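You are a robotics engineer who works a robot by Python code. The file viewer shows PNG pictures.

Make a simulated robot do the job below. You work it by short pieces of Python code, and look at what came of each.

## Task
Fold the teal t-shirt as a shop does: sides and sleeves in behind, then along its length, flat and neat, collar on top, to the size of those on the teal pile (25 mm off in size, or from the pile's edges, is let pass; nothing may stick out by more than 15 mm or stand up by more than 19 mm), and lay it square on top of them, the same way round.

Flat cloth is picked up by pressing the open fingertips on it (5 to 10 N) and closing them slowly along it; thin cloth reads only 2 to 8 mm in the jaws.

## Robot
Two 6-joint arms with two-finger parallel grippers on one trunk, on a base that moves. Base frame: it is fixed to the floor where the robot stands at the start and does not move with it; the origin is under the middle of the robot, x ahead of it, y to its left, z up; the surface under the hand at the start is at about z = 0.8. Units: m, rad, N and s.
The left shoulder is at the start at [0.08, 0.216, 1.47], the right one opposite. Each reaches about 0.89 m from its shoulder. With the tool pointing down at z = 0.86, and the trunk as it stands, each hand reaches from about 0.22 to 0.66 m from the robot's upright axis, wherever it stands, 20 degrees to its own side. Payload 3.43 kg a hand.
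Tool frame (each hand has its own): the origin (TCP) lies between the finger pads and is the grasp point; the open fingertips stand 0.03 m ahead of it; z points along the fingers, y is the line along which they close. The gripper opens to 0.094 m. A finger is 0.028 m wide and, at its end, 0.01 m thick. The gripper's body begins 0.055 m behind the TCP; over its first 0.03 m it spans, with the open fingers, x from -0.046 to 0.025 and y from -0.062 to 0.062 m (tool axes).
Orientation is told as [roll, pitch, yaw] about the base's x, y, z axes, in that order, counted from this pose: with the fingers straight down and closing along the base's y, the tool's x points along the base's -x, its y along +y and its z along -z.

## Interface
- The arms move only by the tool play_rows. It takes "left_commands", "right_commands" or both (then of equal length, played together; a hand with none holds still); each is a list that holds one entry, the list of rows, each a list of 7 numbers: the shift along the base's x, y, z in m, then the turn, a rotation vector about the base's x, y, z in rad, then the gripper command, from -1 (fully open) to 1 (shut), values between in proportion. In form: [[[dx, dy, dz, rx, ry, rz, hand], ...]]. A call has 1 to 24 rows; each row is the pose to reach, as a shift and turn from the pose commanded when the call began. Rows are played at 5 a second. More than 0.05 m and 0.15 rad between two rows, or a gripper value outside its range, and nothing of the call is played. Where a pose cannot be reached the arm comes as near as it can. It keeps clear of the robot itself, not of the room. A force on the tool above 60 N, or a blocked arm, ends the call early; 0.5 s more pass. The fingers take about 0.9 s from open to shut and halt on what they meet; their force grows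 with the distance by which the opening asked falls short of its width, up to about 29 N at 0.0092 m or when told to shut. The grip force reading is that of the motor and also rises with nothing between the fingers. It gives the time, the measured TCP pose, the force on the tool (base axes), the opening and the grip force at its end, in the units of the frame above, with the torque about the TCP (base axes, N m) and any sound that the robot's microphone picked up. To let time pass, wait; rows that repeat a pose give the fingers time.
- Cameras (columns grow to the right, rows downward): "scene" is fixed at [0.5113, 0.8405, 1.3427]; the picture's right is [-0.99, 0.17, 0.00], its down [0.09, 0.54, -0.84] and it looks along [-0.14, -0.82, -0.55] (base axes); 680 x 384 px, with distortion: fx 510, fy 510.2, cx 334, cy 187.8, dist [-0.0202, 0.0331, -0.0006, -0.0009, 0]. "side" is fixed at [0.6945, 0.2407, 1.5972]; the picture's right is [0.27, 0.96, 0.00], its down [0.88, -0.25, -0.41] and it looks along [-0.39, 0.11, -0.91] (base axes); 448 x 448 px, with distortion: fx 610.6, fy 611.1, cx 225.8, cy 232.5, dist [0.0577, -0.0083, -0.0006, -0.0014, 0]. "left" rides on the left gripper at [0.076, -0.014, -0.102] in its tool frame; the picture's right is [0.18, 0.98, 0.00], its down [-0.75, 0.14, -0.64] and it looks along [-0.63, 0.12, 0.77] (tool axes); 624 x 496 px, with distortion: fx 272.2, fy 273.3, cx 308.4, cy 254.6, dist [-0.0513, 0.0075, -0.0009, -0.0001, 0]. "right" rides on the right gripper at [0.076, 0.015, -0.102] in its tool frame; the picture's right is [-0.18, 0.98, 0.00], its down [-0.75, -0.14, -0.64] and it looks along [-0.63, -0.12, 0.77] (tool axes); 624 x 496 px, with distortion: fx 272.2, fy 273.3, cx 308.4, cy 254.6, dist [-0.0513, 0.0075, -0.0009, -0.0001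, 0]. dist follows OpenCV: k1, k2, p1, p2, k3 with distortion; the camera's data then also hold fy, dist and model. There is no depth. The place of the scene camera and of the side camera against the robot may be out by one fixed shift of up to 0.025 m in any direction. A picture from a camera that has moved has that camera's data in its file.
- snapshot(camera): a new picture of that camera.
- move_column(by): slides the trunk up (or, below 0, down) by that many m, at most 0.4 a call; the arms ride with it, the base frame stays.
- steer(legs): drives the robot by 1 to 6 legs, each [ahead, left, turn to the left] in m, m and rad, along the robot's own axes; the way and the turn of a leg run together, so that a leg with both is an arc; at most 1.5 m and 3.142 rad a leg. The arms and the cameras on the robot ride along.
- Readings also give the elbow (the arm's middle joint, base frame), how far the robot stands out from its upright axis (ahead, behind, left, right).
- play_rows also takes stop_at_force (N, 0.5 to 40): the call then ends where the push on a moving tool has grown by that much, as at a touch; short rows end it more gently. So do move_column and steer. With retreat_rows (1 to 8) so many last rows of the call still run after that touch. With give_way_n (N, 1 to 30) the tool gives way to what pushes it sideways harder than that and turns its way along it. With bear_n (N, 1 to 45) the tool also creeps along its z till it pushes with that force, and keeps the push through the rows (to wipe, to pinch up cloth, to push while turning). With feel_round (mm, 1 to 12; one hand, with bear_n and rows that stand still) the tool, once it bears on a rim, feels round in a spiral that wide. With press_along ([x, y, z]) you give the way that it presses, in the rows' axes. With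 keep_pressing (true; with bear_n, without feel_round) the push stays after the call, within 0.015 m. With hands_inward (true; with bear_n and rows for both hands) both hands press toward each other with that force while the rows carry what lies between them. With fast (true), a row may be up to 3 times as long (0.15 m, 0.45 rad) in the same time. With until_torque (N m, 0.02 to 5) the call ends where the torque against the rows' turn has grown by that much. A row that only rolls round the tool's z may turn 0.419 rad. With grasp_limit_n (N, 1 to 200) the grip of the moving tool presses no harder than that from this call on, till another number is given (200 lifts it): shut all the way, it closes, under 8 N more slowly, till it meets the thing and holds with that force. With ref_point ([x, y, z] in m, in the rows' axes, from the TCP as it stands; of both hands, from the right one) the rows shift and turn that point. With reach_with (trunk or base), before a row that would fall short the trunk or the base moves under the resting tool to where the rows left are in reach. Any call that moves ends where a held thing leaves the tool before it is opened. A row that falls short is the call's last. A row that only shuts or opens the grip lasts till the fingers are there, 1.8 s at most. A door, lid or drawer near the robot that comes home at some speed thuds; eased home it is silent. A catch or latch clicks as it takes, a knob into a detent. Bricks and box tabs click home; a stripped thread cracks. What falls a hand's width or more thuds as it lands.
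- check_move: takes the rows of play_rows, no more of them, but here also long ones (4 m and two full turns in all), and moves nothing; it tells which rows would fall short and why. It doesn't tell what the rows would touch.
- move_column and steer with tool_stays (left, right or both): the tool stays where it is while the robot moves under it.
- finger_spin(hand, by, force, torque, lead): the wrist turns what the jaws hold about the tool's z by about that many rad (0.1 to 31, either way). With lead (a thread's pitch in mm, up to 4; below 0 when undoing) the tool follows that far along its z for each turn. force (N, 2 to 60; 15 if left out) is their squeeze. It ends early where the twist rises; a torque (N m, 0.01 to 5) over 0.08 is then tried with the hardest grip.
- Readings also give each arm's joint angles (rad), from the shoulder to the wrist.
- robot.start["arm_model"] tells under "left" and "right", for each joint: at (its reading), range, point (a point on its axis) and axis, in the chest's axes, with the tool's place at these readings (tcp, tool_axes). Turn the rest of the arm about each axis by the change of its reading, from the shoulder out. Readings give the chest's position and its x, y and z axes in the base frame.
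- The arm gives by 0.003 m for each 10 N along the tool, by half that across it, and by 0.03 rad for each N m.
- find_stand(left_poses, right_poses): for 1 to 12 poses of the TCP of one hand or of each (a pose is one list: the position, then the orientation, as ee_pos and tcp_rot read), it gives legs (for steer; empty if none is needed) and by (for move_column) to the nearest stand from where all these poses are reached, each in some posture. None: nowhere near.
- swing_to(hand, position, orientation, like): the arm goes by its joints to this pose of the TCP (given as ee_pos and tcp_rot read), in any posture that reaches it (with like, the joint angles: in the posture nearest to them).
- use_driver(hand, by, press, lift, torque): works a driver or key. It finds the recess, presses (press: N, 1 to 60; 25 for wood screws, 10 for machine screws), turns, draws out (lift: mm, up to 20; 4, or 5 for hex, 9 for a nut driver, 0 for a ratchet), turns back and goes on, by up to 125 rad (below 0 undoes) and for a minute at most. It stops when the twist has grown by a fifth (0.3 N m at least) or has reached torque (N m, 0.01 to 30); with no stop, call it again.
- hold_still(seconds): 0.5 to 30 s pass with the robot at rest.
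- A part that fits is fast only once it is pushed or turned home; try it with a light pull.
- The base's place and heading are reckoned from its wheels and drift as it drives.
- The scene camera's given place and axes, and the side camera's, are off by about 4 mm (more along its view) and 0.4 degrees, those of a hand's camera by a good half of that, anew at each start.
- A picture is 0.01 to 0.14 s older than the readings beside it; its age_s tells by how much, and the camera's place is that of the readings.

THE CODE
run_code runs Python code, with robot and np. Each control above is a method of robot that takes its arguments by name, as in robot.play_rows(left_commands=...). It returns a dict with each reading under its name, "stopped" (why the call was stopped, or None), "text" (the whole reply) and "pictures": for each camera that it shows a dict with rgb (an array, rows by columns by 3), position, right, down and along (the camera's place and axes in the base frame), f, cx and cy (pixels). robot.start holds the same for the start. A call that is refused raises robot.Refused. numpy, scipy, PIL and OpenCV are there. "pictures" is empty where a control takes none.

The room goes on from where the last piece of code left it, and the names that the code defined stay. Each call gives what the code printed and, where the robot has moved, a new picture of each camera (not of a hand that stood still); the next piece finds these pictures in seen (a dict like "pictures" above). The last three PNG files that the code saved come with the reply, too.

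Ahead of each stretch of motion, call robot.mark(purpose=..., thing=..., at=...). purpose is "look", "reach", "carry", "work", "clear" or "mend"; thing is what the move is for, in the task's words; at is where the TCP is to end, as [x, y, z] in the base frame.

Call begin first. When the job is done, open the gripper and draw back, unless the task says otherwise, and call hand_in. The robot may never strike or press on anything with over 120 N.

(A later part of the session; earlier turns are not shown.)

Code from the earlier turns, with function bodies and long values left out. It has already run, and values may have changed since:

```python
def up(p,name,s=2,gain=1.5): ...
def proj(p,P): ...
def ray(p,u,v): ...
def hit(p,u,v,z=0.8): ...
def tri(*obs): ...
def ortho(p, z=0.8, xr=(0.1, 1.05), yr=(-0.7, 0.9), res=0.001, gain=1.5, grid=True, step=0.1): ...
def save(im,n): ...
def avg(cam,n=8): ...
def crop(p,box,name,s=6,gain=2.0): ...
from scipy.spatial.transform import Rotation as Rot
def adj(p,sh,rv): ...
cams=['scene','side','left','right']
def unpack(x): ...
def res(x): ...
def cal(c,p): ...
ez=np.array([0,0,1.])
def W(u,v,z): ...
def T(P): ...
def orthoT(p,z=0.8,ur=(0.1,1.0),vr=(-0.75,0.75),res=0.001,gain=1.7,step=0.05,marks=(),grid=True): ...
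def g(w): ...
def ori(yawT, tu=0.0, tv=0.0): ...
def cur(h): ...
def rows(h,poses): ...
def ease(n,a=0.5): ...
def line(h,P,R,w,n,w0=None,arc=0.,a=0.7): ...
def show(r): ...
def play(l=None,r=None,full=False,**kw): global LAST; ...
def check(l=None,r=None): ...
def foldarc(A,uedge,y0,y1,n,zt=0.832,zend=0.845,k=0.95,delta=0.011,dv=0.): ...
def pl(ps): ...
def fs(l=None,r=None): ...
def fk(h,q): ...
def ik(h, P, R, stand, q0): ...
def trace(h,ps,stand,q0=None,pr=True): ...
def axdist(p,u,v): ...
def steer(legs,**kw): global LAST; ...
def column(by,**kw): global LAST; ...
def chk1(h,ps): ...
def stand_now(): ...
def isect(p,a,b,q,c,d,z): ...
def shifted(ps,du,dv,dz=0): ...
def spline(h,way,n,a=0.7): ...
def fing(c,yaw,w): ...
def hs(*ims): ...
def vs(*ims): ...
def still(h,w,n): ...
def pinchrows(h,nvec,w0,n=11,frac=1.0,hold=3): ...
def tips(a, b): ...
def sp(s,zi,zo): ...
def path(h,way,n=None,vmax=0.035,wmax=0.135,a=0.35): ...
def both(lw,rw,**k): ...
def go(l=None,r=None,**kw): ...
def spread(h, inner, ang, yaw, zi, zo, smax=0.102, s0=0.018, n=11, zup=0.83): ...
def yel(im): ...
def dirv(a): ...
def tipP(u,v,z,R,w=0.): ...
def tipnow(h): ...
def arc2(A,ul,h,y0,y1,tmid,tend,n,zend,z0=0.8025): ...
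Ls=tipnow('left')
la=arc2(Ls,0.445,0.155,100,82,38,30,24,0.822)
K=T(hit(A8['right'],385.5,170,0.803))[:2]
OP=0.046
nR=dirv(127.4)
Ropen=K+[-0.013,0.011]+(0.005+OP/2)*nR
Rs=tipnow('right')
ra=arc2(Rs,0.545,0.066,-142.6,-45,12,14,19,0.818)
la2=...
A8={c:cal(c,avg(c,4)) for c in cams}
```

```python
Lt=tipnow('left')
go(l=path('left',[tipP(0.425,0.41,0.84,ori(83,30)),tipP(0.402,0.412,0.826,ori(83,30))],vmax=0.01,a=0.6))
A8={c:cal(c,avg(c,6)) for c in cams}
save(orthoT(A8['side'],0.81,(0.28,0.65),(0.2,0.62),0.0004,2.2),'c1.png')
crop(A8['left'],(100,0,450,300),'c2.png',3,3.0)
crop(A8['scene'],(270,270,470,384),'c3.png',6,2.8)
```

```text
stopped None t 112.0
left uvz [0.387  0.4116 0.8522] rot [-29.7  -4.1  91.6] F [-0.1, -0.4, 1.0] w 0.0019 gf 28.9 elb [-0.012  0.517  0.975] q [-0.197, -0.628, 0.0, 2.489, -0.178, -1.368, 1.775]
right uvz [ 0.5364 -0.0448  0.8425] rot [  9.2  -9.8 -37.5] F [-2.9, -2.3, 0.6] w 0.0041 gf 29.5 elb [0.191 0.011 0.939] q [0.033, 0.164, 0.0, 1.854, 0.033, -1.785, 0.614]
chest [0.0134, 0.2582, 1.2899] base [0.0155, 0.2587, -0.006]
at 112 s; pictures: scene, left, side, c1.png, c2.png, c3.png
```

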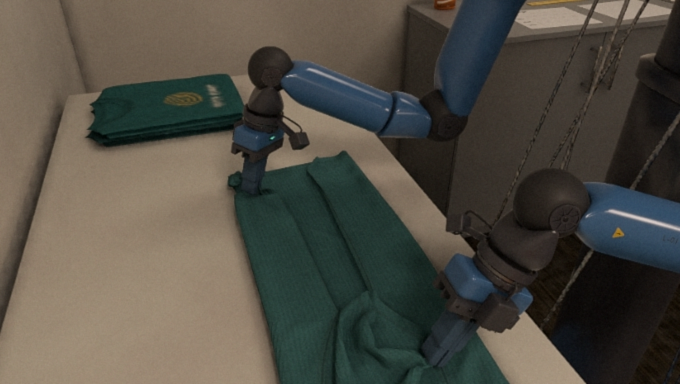

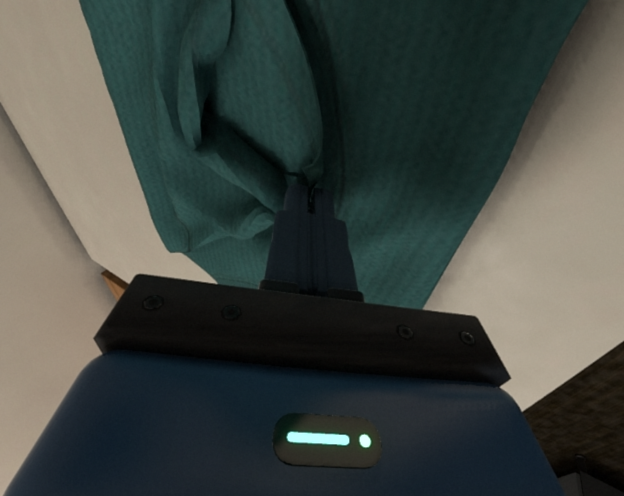

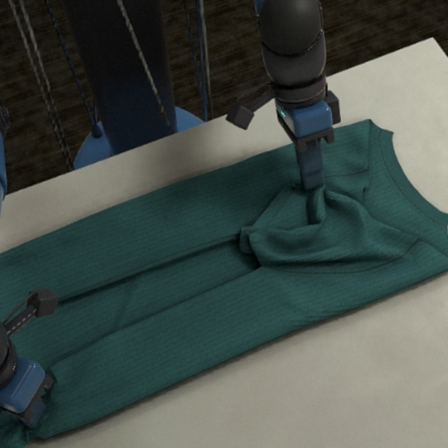

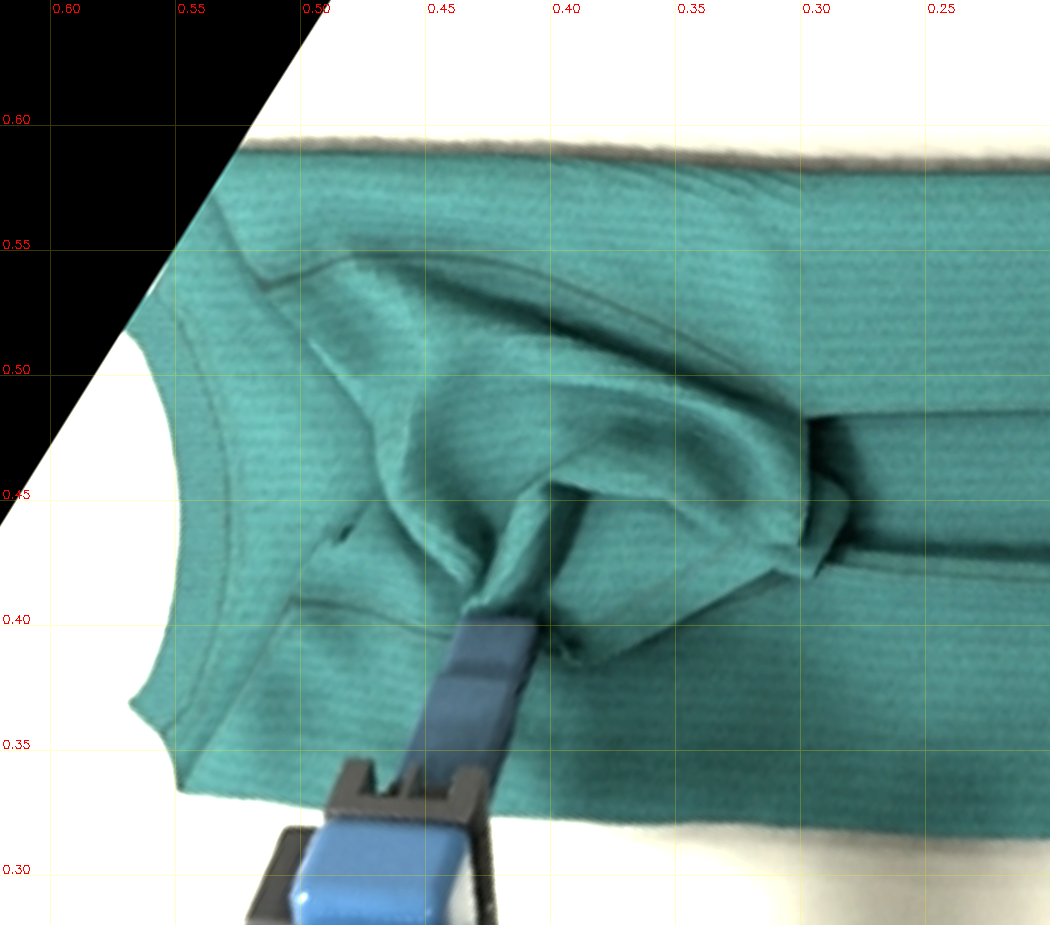

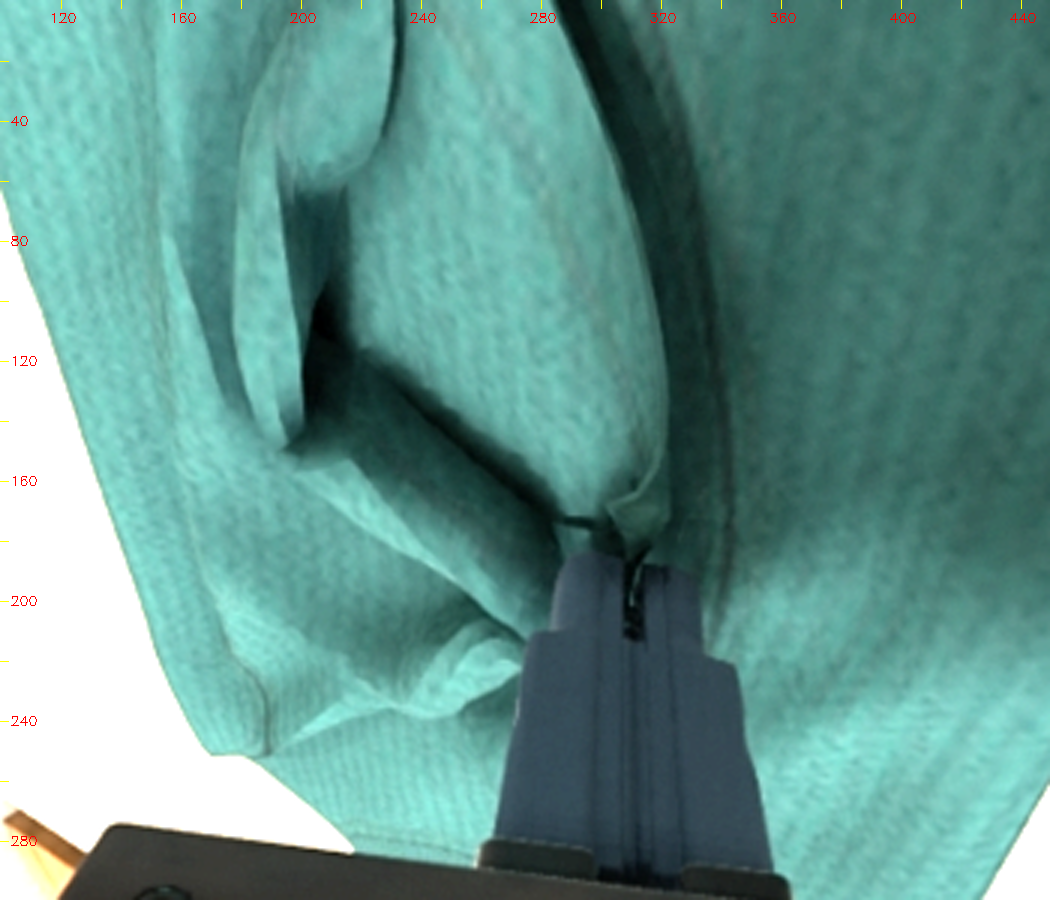

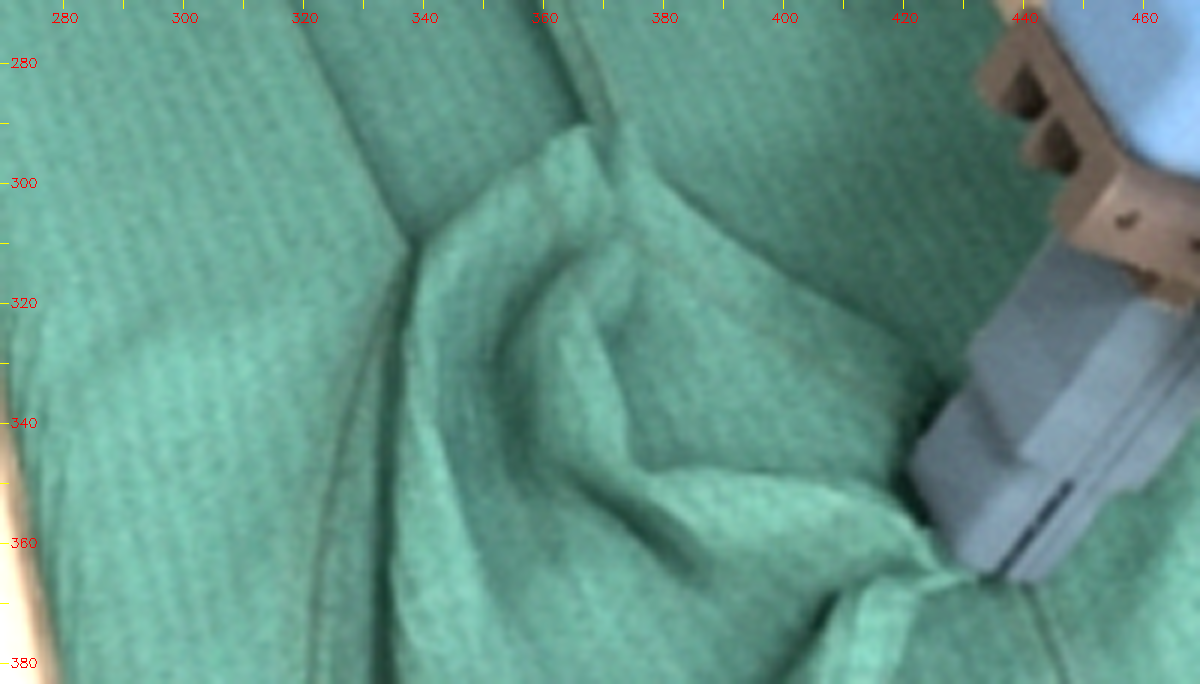

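```python
robot.mark(purpose='clear',thing='far flap of the teal t-shirt',at=W(0.40,0.44,0.93).tolist())
pL,RL=cur('left');pR,RR=cur('right')
l=[(pL,RL,0.012),(pL,RL,0.024),(pL+W(-0.002,0,0.0),RL,0.03)];r=[(pR,RR,0.015),(pR,RR,0.03),(pR+W(-0.002,0,0.002),RR,0.04)]
l+=[(pL+W(-0.012,0,0.0),RL,0.03),(pL+W(-0.026,0,0.003),RL,0.03),(pL+W(-0.038,0.002,0.014),ori(83,28),0.03),(pL+W(-0.04,0.008,0.034),ori(85,24),0.03),(pL+W(-0.03,0.016,0.054),ori(87,20),0.03),(pL+W(-0.016,0.024,0.068),ori(89,16),0.03),(pL+W(-0.008,0.028,0.073),ori(90,15),0.03)]
r+=[(pR+W(-0.007,-0.003,0.008),RR,0.04),(pR+W(-0.014,-0.006,0.02),RR,0.04),(pR+W(-0.018,-0.006,0.036),ori(-45,12),0.04),(pR+W(-0.02,-0.002,0.052),ori(-45,10),0.04),(pR+W(-0.02,0.004,0.066),ori(-45,8),0.04),(pR+W(-0.02,0.008,0.074),ori(-45,8),0.04),(pR+W(-0.02,0.009,0.077),ori(-45,8),0.04)]
go(l,r)
A8={c:cal(c,avg(c,6)) for c in cams}
save(orthoT(A8['side'],0.81,(0.28,0.65),(-0.12,0.62),0.0005,2.2),'c1.png')
crop(A8['right'],(150,30,480,290),'c2.png',3,3.0)
crop(A8['left'],(100,0,450,300),'c3.png',3,3.0)
```

```text
left hand would fall short: row 6, 7, 8, 9, 10 (row 6: joint 3 at its end (1 is at the shoulder); short by 0.007 m and 0.017 rad; the last pose is in reach with the trunk moved by 0.05 m; with reach_with the robot looks for a place from which the rows are in reach)
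right hand would fall short: row 8, 9, 10 (row 8: joint 5 at its end (1 is at the shoulder); short by 0.016 m and 0.035 rad; the last pose is in reach with the trunk moved by 0.05 m; with reach_with the robot looks for a place from which the rows are in reach)
at 112 s; pictures: scene, side, c1.png, c2.png, c3.png
```

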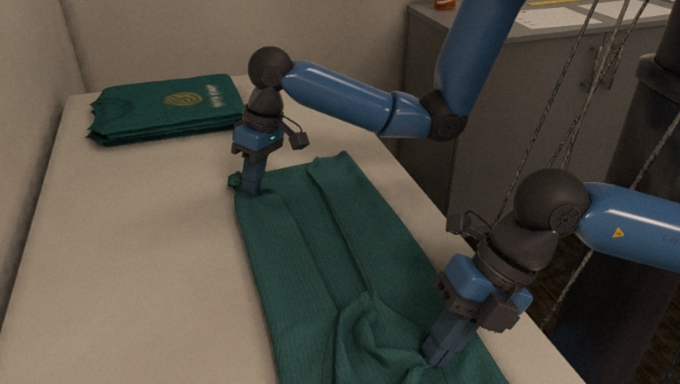

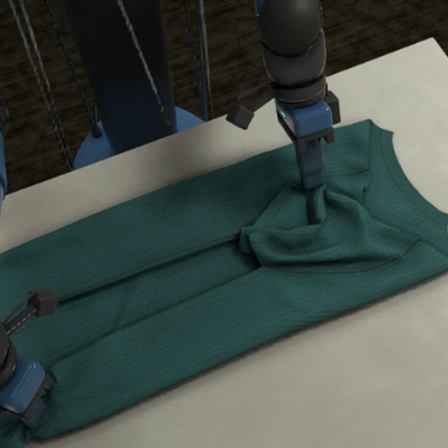

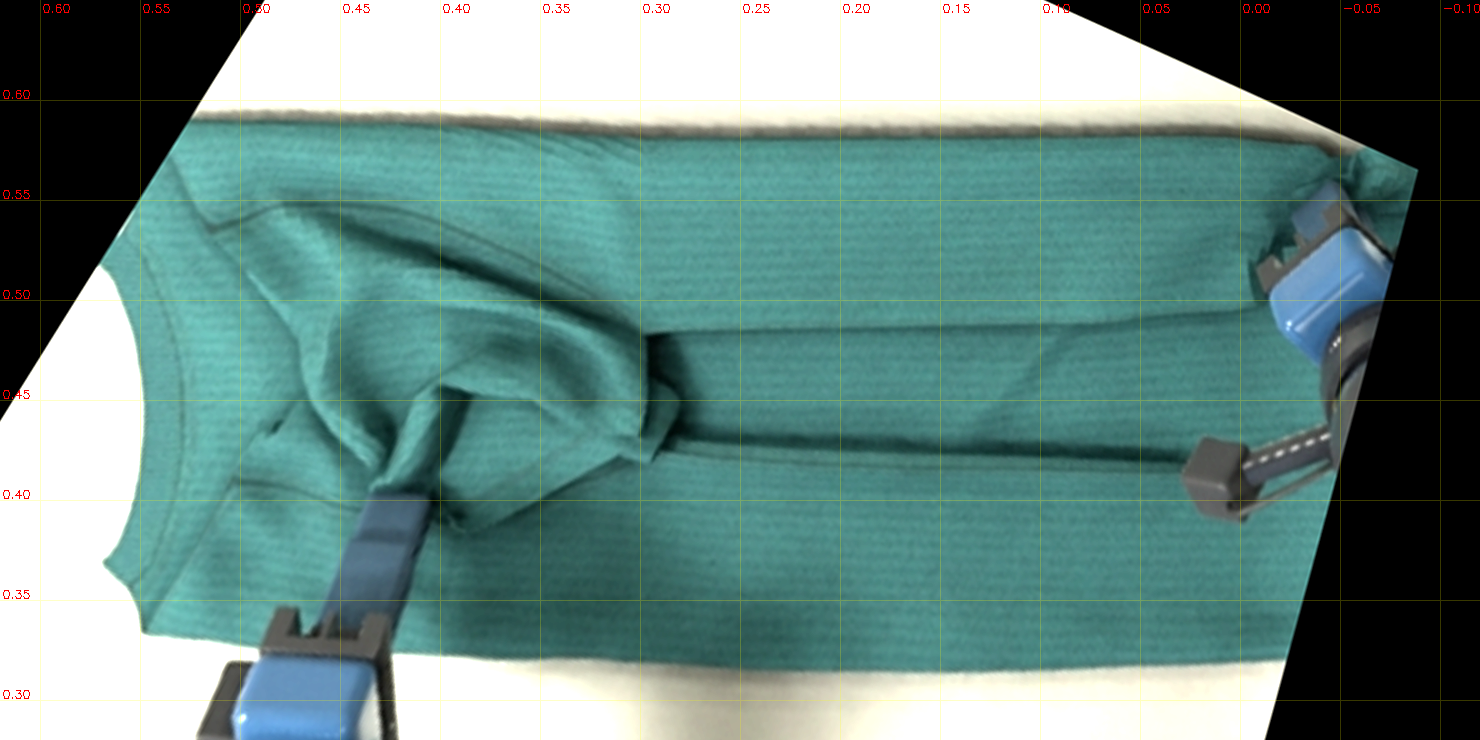

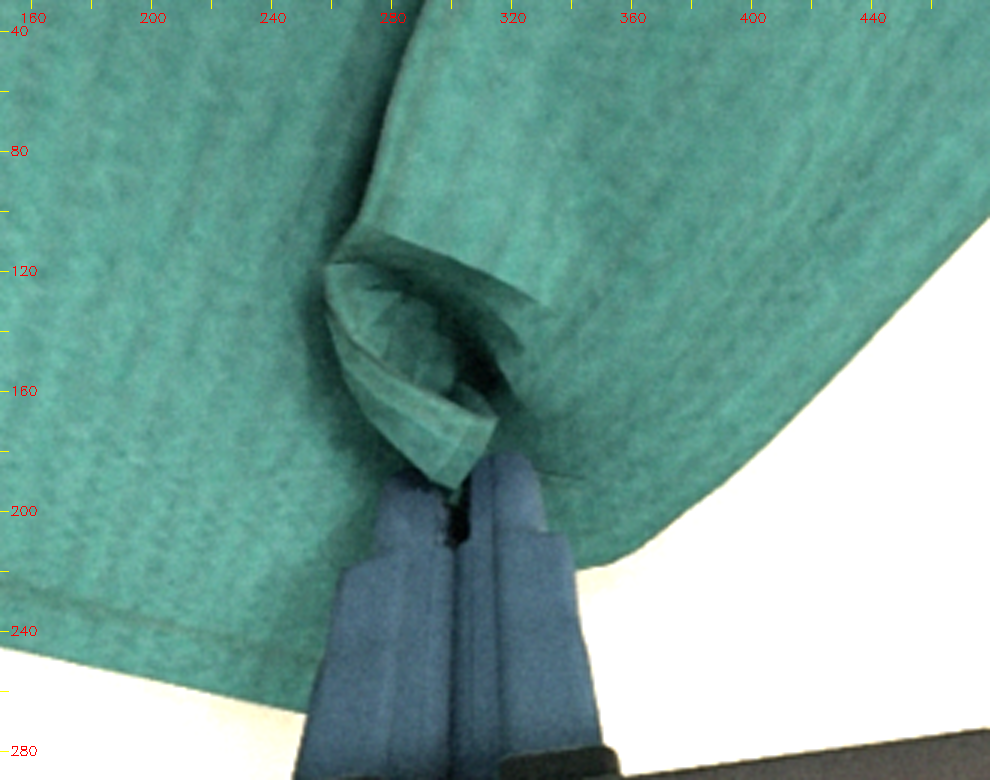

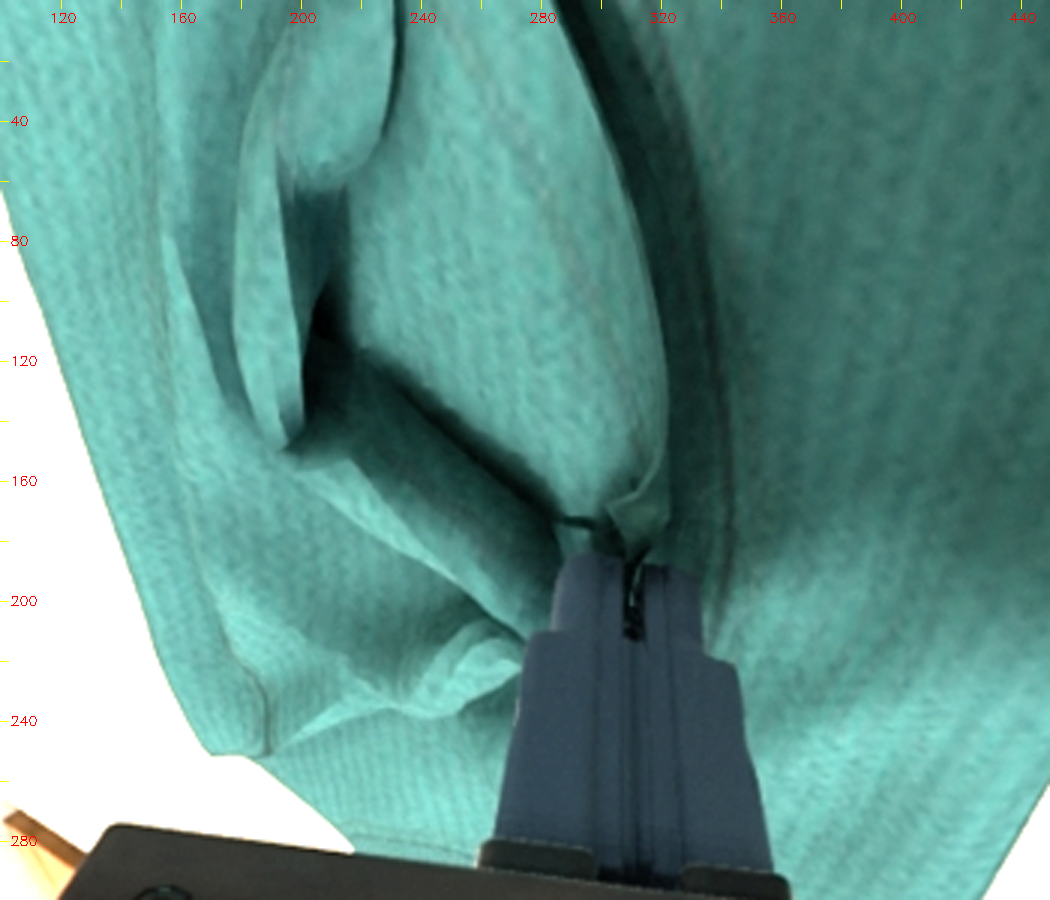

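```python
go(l[:5],r[:5]);column(0.17)
A8={c:cal(c,avg(c,6)) for c in cams}
save(orthoT(A8['side'],0.81,(0.28,0.65),(-0.12,0.62),0.0005,2.2),'c1.png')
crop(A8['right'],(150,0,480,260),'c2.png',3,3.0)
crop(A8['left'],(100,0,450,300),'c3.png',3,3.0)
```

```text
stopped None t 114.4
left uvz [0.3615 0.4118 0.8551] rot [-29.9  -3.6  92. ] F [-1.1, 0.1, -0.3] w 0.03 gf 0.0 elb [-0.031  0.541  0.993] q [-0.271, -0.719, 0.0, 2.531, -0.213, -1.33, 1.866]
right uvz [ 0.5229 -0.0513  0.8618] rot [  9.2  -9.8 -37.6] F [-3.2, -3.2, -1.2] w 0.0401 gf 0.1 elb [0.186 0.011 0.937] q [0.056, 0.152, 0.0, 1.936, 0.04, -1.855, 0.597]
chest [0.014, 0.2581, 1.2898] base [0.0155, 0.2587, -0.006]
stopped None t 117.1
left uvz [0.3617 0.4119 1.0241] rot [-29.9  -3.6  92. ] F [-2.2, 0.0, -1.1] w 0.03 gf 0.0 elb [-0.032  0.54   1.162] q [-0.269, -0.717, 0.0, 2.529, -0.211, -1.332, 1.862]
right uvz [ 0.5232 -0.0512  1.0313] rot [  9.2  -9.8 -37.6] F [-1.7, -3.0, -3.0] w 0.0401 gf 0.1 elb [0.187 0.01  1.107] q [0.056, 0.152, 0.0, 1.934, 0.04, -1.855, 0.597]
chest [0.0137, 0.2581, 1.4591] base [0.0154, 0.2587, -0.006]
at 117 s; pictures: scene, right, left, side, c1.png, c2.png, c3.png
```

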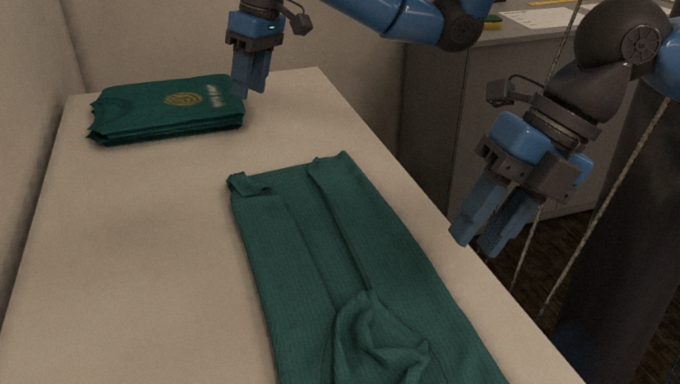

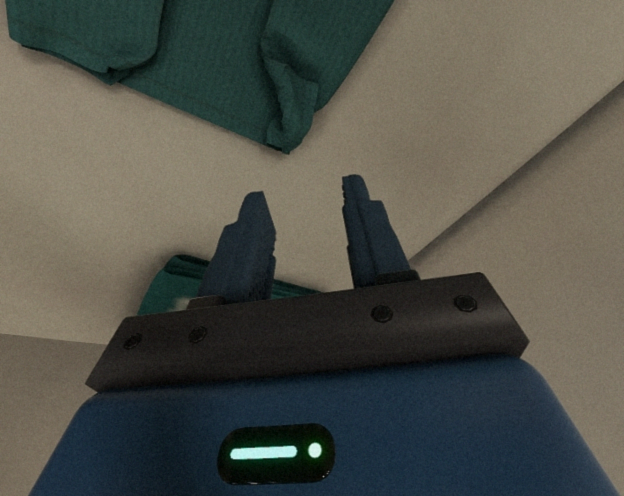

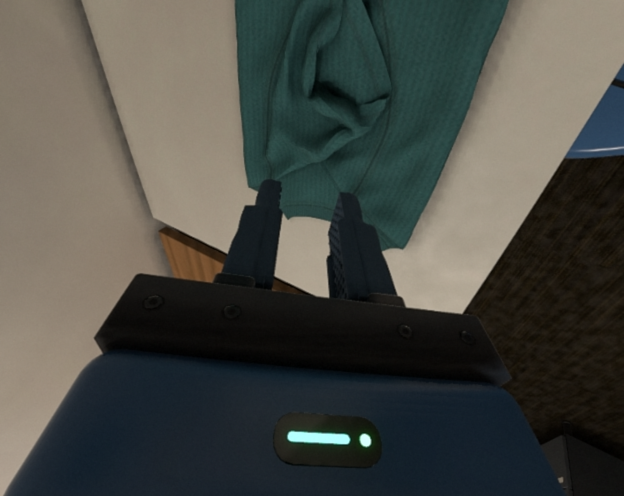

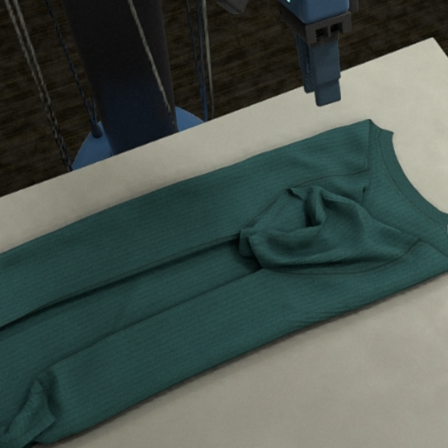

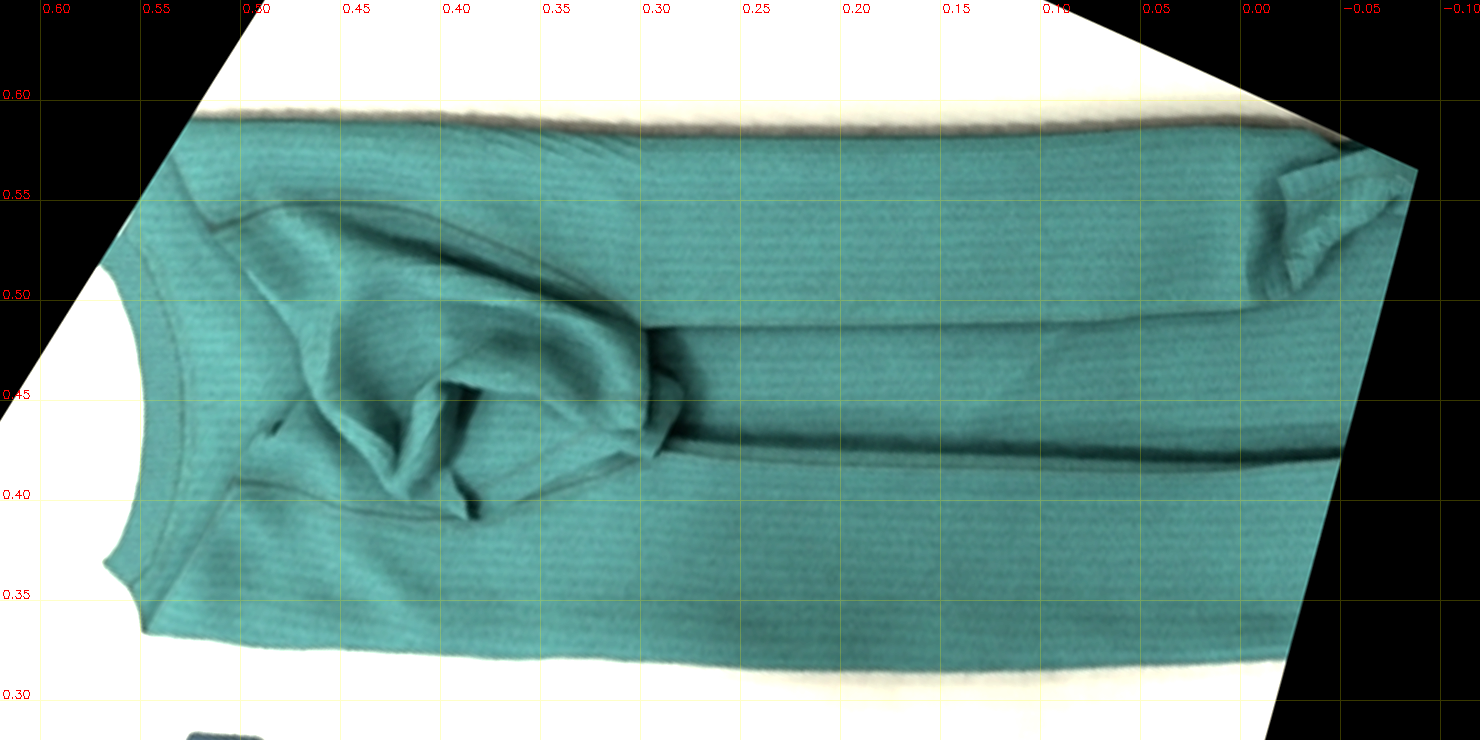

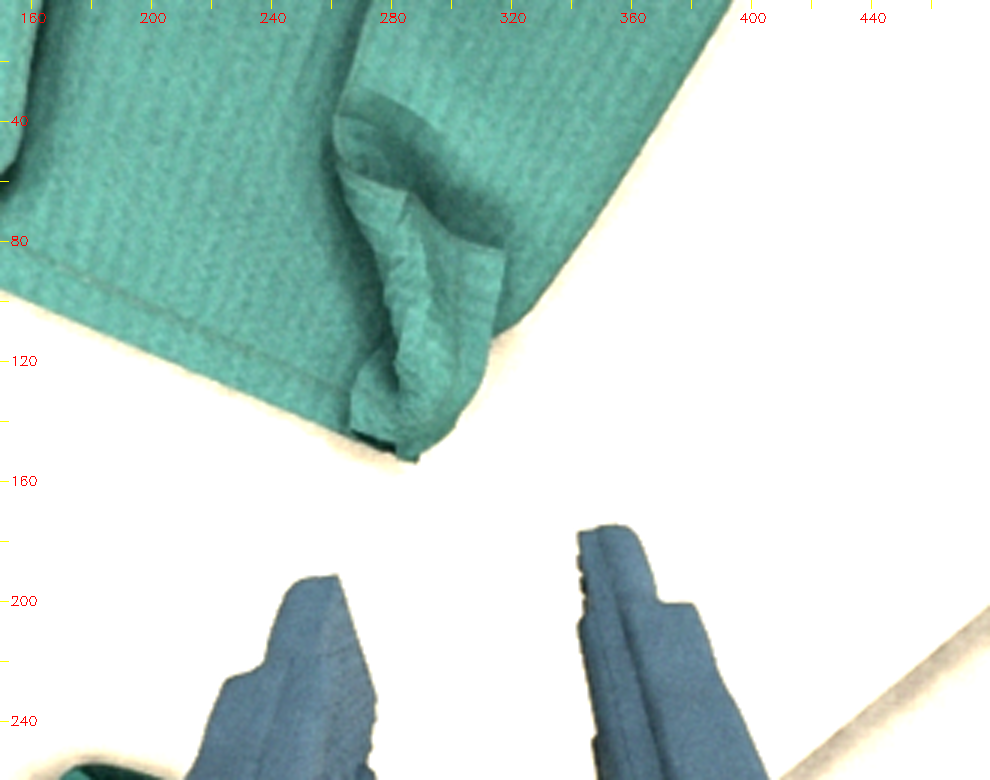

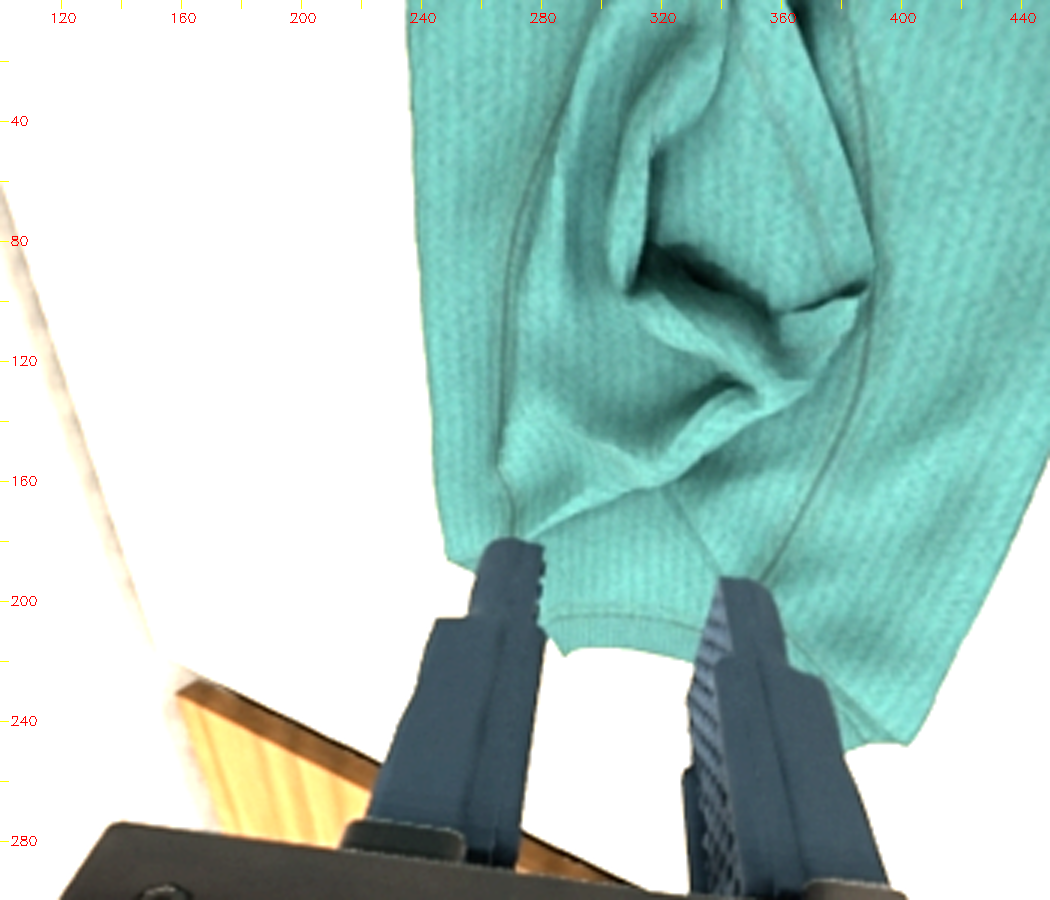

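```python
save(orthoT(A8['right'],0.808,(0.28,0.65),(-0.17,0.08),0.0004,2.6),'c1.png')
crop(A8['scene'],(215,140,365,220),'c2.png',8,2.6)
X,e=tri((A8['side'],52,424),(A8['right'],317,83));print(T(X),e)
print(T(hit(A8['right'],317,83,0.815)),T(hit(A8['side'],52,424,0.815)))
```

```text
[ 0.56435997 -0.02215986  0.80699156] [np.float64(0.0027280654623519566), np.float64(0.0027280654623518925)]
[ 0.5609982  -0.01863256  0.815     ] [ 0.56647126 -0.02326618  0.815     ]
at 117 s; pictures: c1.png, c2.png
```

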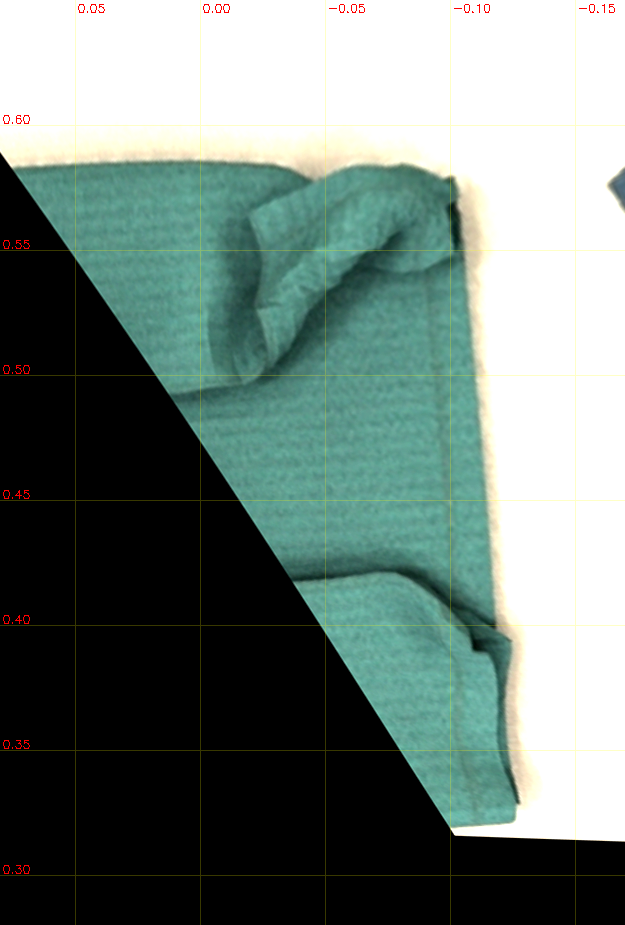

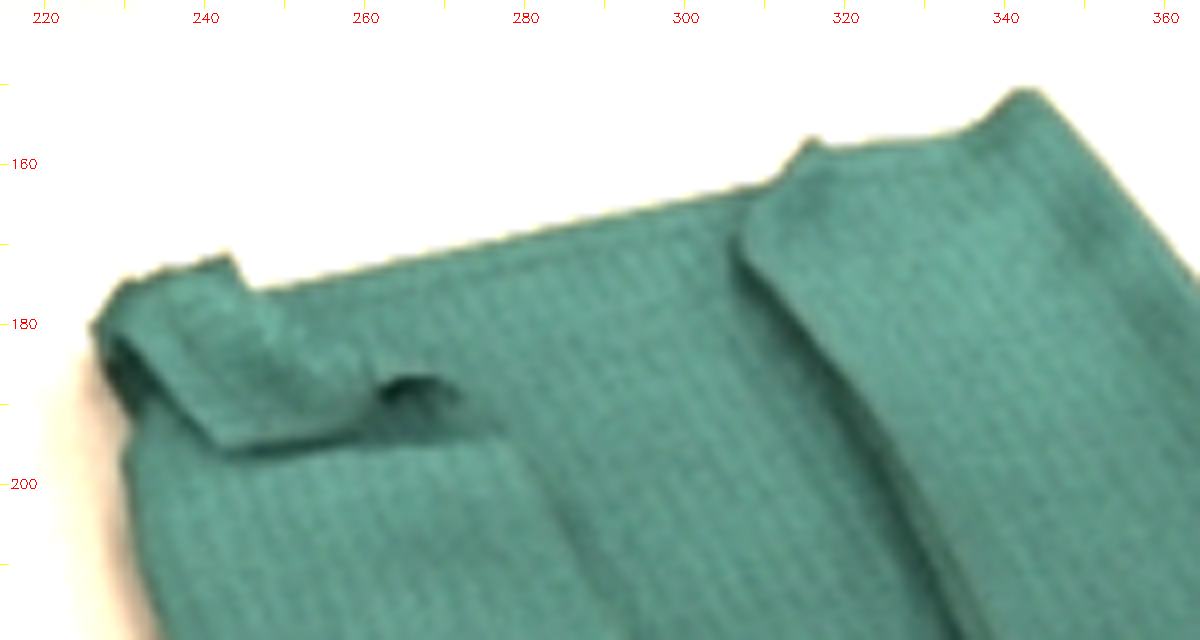

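```python
def spread2(inner,ang,yaw,zi,zo0,zo1,smax=0.103,s0=0.018,n=12,zup=0.845):
    d=dirv(ang);inner=np.array(inner);yv=dirv(yaw+90)
    def P(s,dz=0):
        f=np.clip(((s-s0)/(smax-s0)-0.4)/0.45,0,1)
        a=(*inner,zi+dz);b=(*(inner+s*d),zo0+(zo1-zo0)*f+dz)
        return tips(a,b) if yv@d>0 else tips(b,a)
    return [P(s0,zup-zi),P(s0,0)],[P(s0)]+[P(s) for s in np.linspace(s0,smax,n+1)[1:]]+[P(smax)]
robot.mark(purpose='mend',thing='rumpled far sleeve and hem corner of the teal t-shirt',at=W(0.50,0.39,0.838).tolist())
al,sl=spread2((0.553,0.404),194,104,0.8064,0.8095,0.8095,s0=0.02,zup=0.85)
ar,sr=spread2((0.571,-0.002),232,-38,0.8048,0.8073,0.8058,s0=0.025,zup=0.85)
l,r=both(al,ar,vmax=0.028,a=0.6)
if go(l,r): go(sl,sr)
A8={c:cal(c,avg(c,4)) for c in cams}
up(A8['left'],'c2.png',2,2.6);crop(A8['right'],(150,30,480,290),'c3.png',3,3.0)
```

```text
stopped None t 120.7
left uvz [0.5471 0.4032 0.8386] rot [8.700e+00 1.000e-01 1.119e+02] F [-0.7, -0.7, 2.0] w 0.0101 gf 0.6 elb [0.267 0.444 1.111] q [0.042, 0.195, 0.0, 1.272, 0.054, -1.611, 1.913]
right uvz [ 0.5644 -0.0091  0.8376] rot [ -5.5  -0.3 -29.8] F [-3.2, -2.2, 1.1] w 0.0151 gf 0.6 elb [0.272 0.021 1.14 ] q [-0.103, 0.398, 0.0, 0.977, -0.082, -1.428, 0.632]
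chest [0.0132, 0.2582, 1.4592] base [0.0154, 0.2587, -0.006]
stopped None t 123.8
left uvz [0.504  0.3914 0.8383] rot [2.000e+00 1.000e-01 1.123e+02] F [1.7, 0.5, 0.2] w 0.0929 gf 0.1 elb [0.201 0.448 1.097] q [-0.028, 0.01, 0.0, 1.508, 0.016, -1.55, 1.993]
right uvz [ 0.5403 -0.0424  0.8359] rot [ -0.5   0.  -29.8] F [0.1, 1.3, 5.3] w 0.0924 gf 0.1 elb [0.236 0.006 1.123] q [0.009, 0.295, 0.0, 1.131, -0.007, -1.431, 0.508]
chest [0.0133, 0.2589, 1.4592] base [0.0155, 0.2588, -0.006]
at 124 s; pictures: scene, right, left, side, c2.png, c3.png
```

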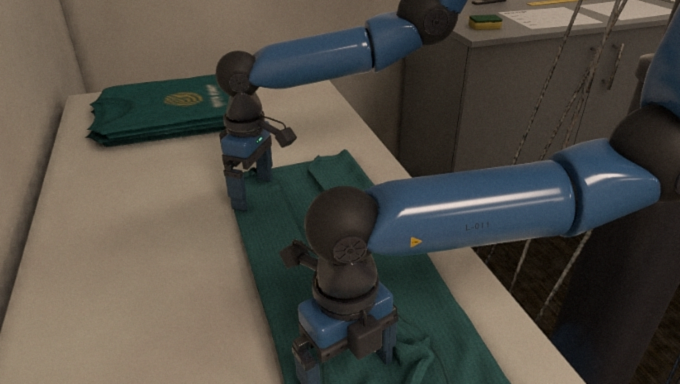

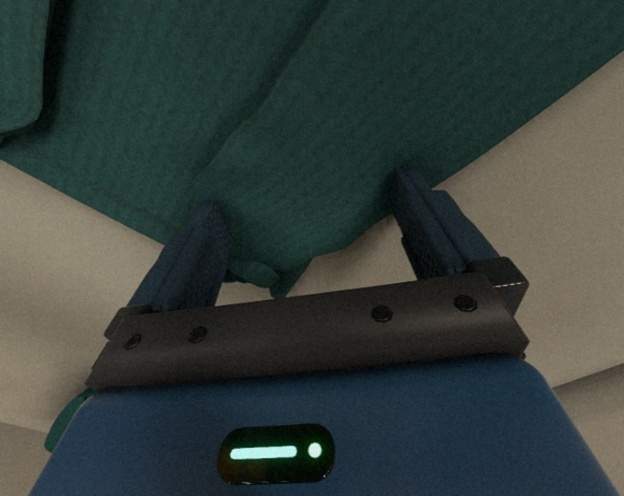

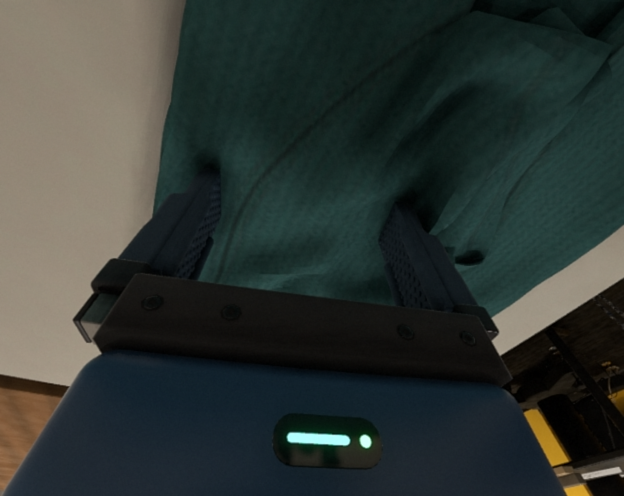

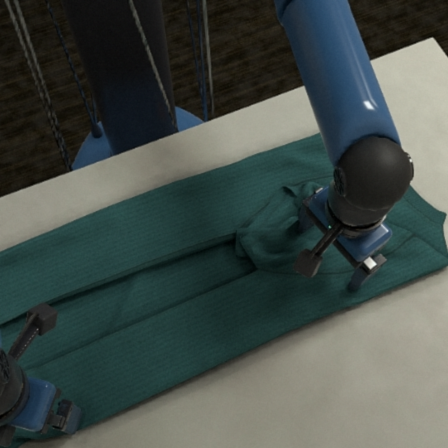

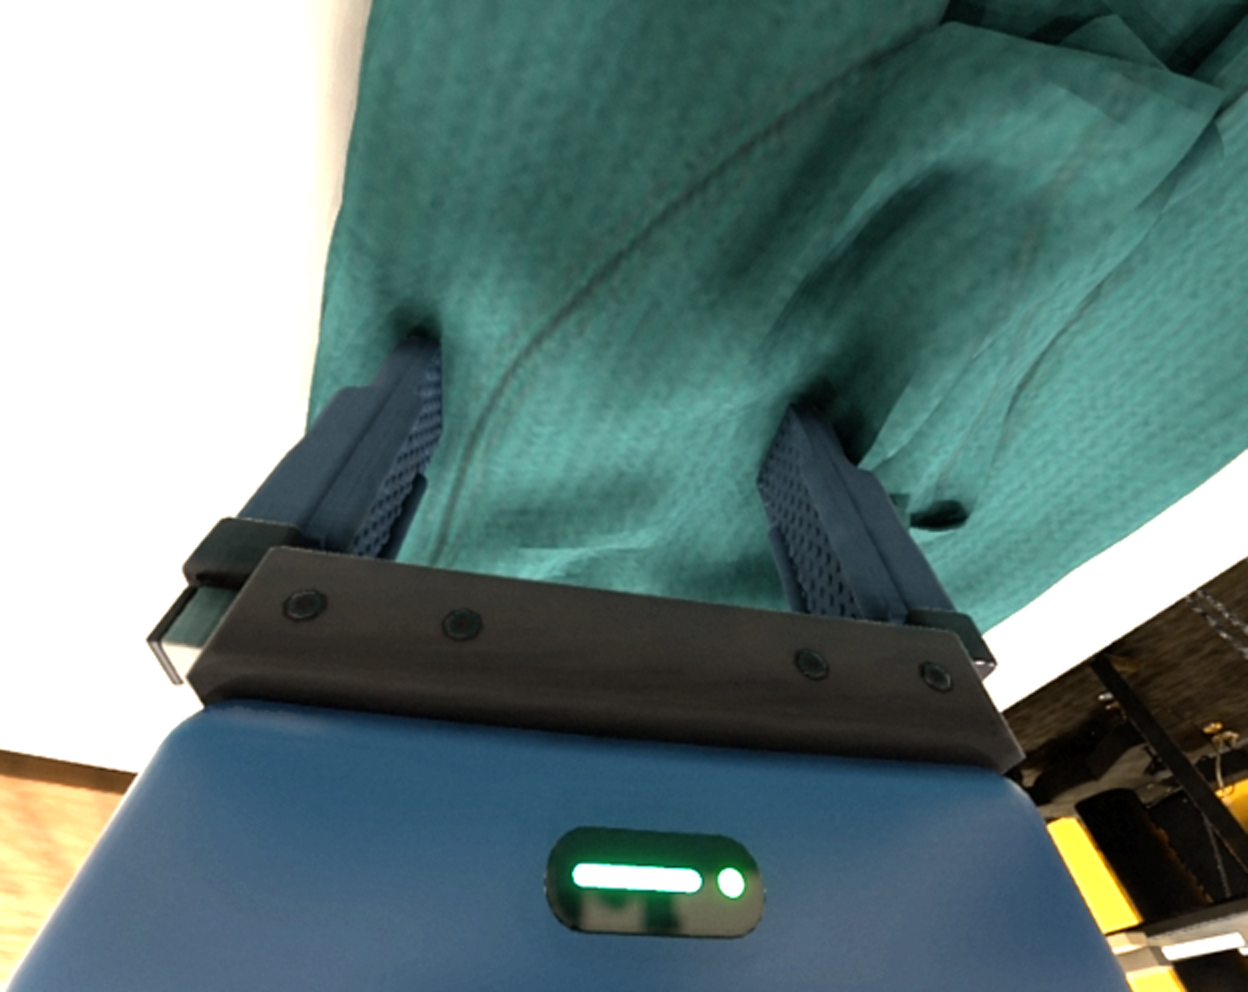

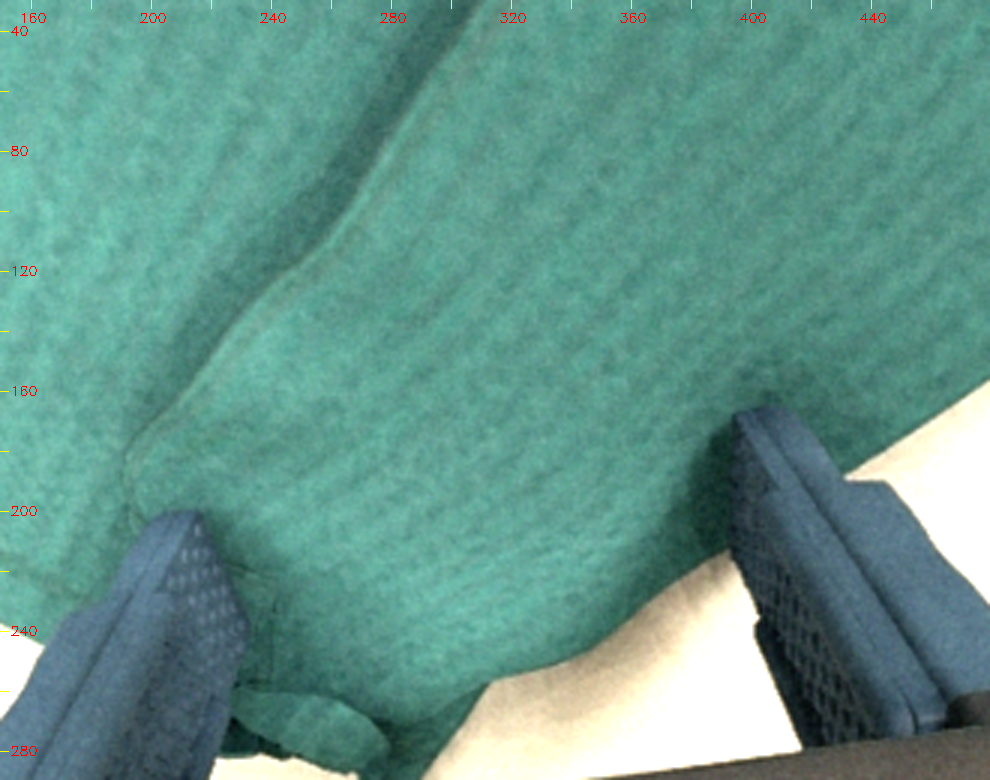

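```python
pL,RL=cur('left');pR,RR=cur('right')
l,r=both([(pL+ez*0.025,RL,0.093),(W(0.45,0.41,0.905),ori(100),0.05)],[(pR+ez*0.025,RR,0.092),(W(0.53,-0.03,0.905),ori(-20),0.05)],vmax=0.025,a=0.6)
go(l,r)
A8={c:cal(c,avg(c,6)) for c in cams}
save(orthoT(A8['left'],0.812,(0.3,0.62),(0.25,0.6),0.0004,2.6),'c1.png')
save(orthoT(A8['right'],0.808,(0.4,0.65),(-0.17,0.08),0.0003,2.6),'c2.png')
crop(A8['scene'],(215,140,365,220),'c3.png',8,2.6)
```

```text
stopped None t 125.5
left uvz [0.4503 0.4097 0.9044] rot [-1.000e-01 -1.000e-01  1.083e+02] F [1.2, -1.2, -1.5] w 0.0497 gf 0.0 elb [0.135 0.46  1.096] q [-0.01, -0.175, 0.0, 1.904, -0.003, -1.73, 1.904]
right uvz [ 0.5299 -0.03    0.9034] rot [ -0.2   0.2 -11.9] F [-2.6, -1.9, -1.3] w 0.0497 gf 0.1 elb [0.214 0.013 1.115] q [-0.014, 0.227, 0.0, 1.442, -0.002, -1.672, 0.215]
chest [0.0135, 0.2583, 1.4591] base [0.0155, 0.2587, -0.006]
at 125 s; pictures: scene, right, left, side, c1.png, c2.png, c3.png
```

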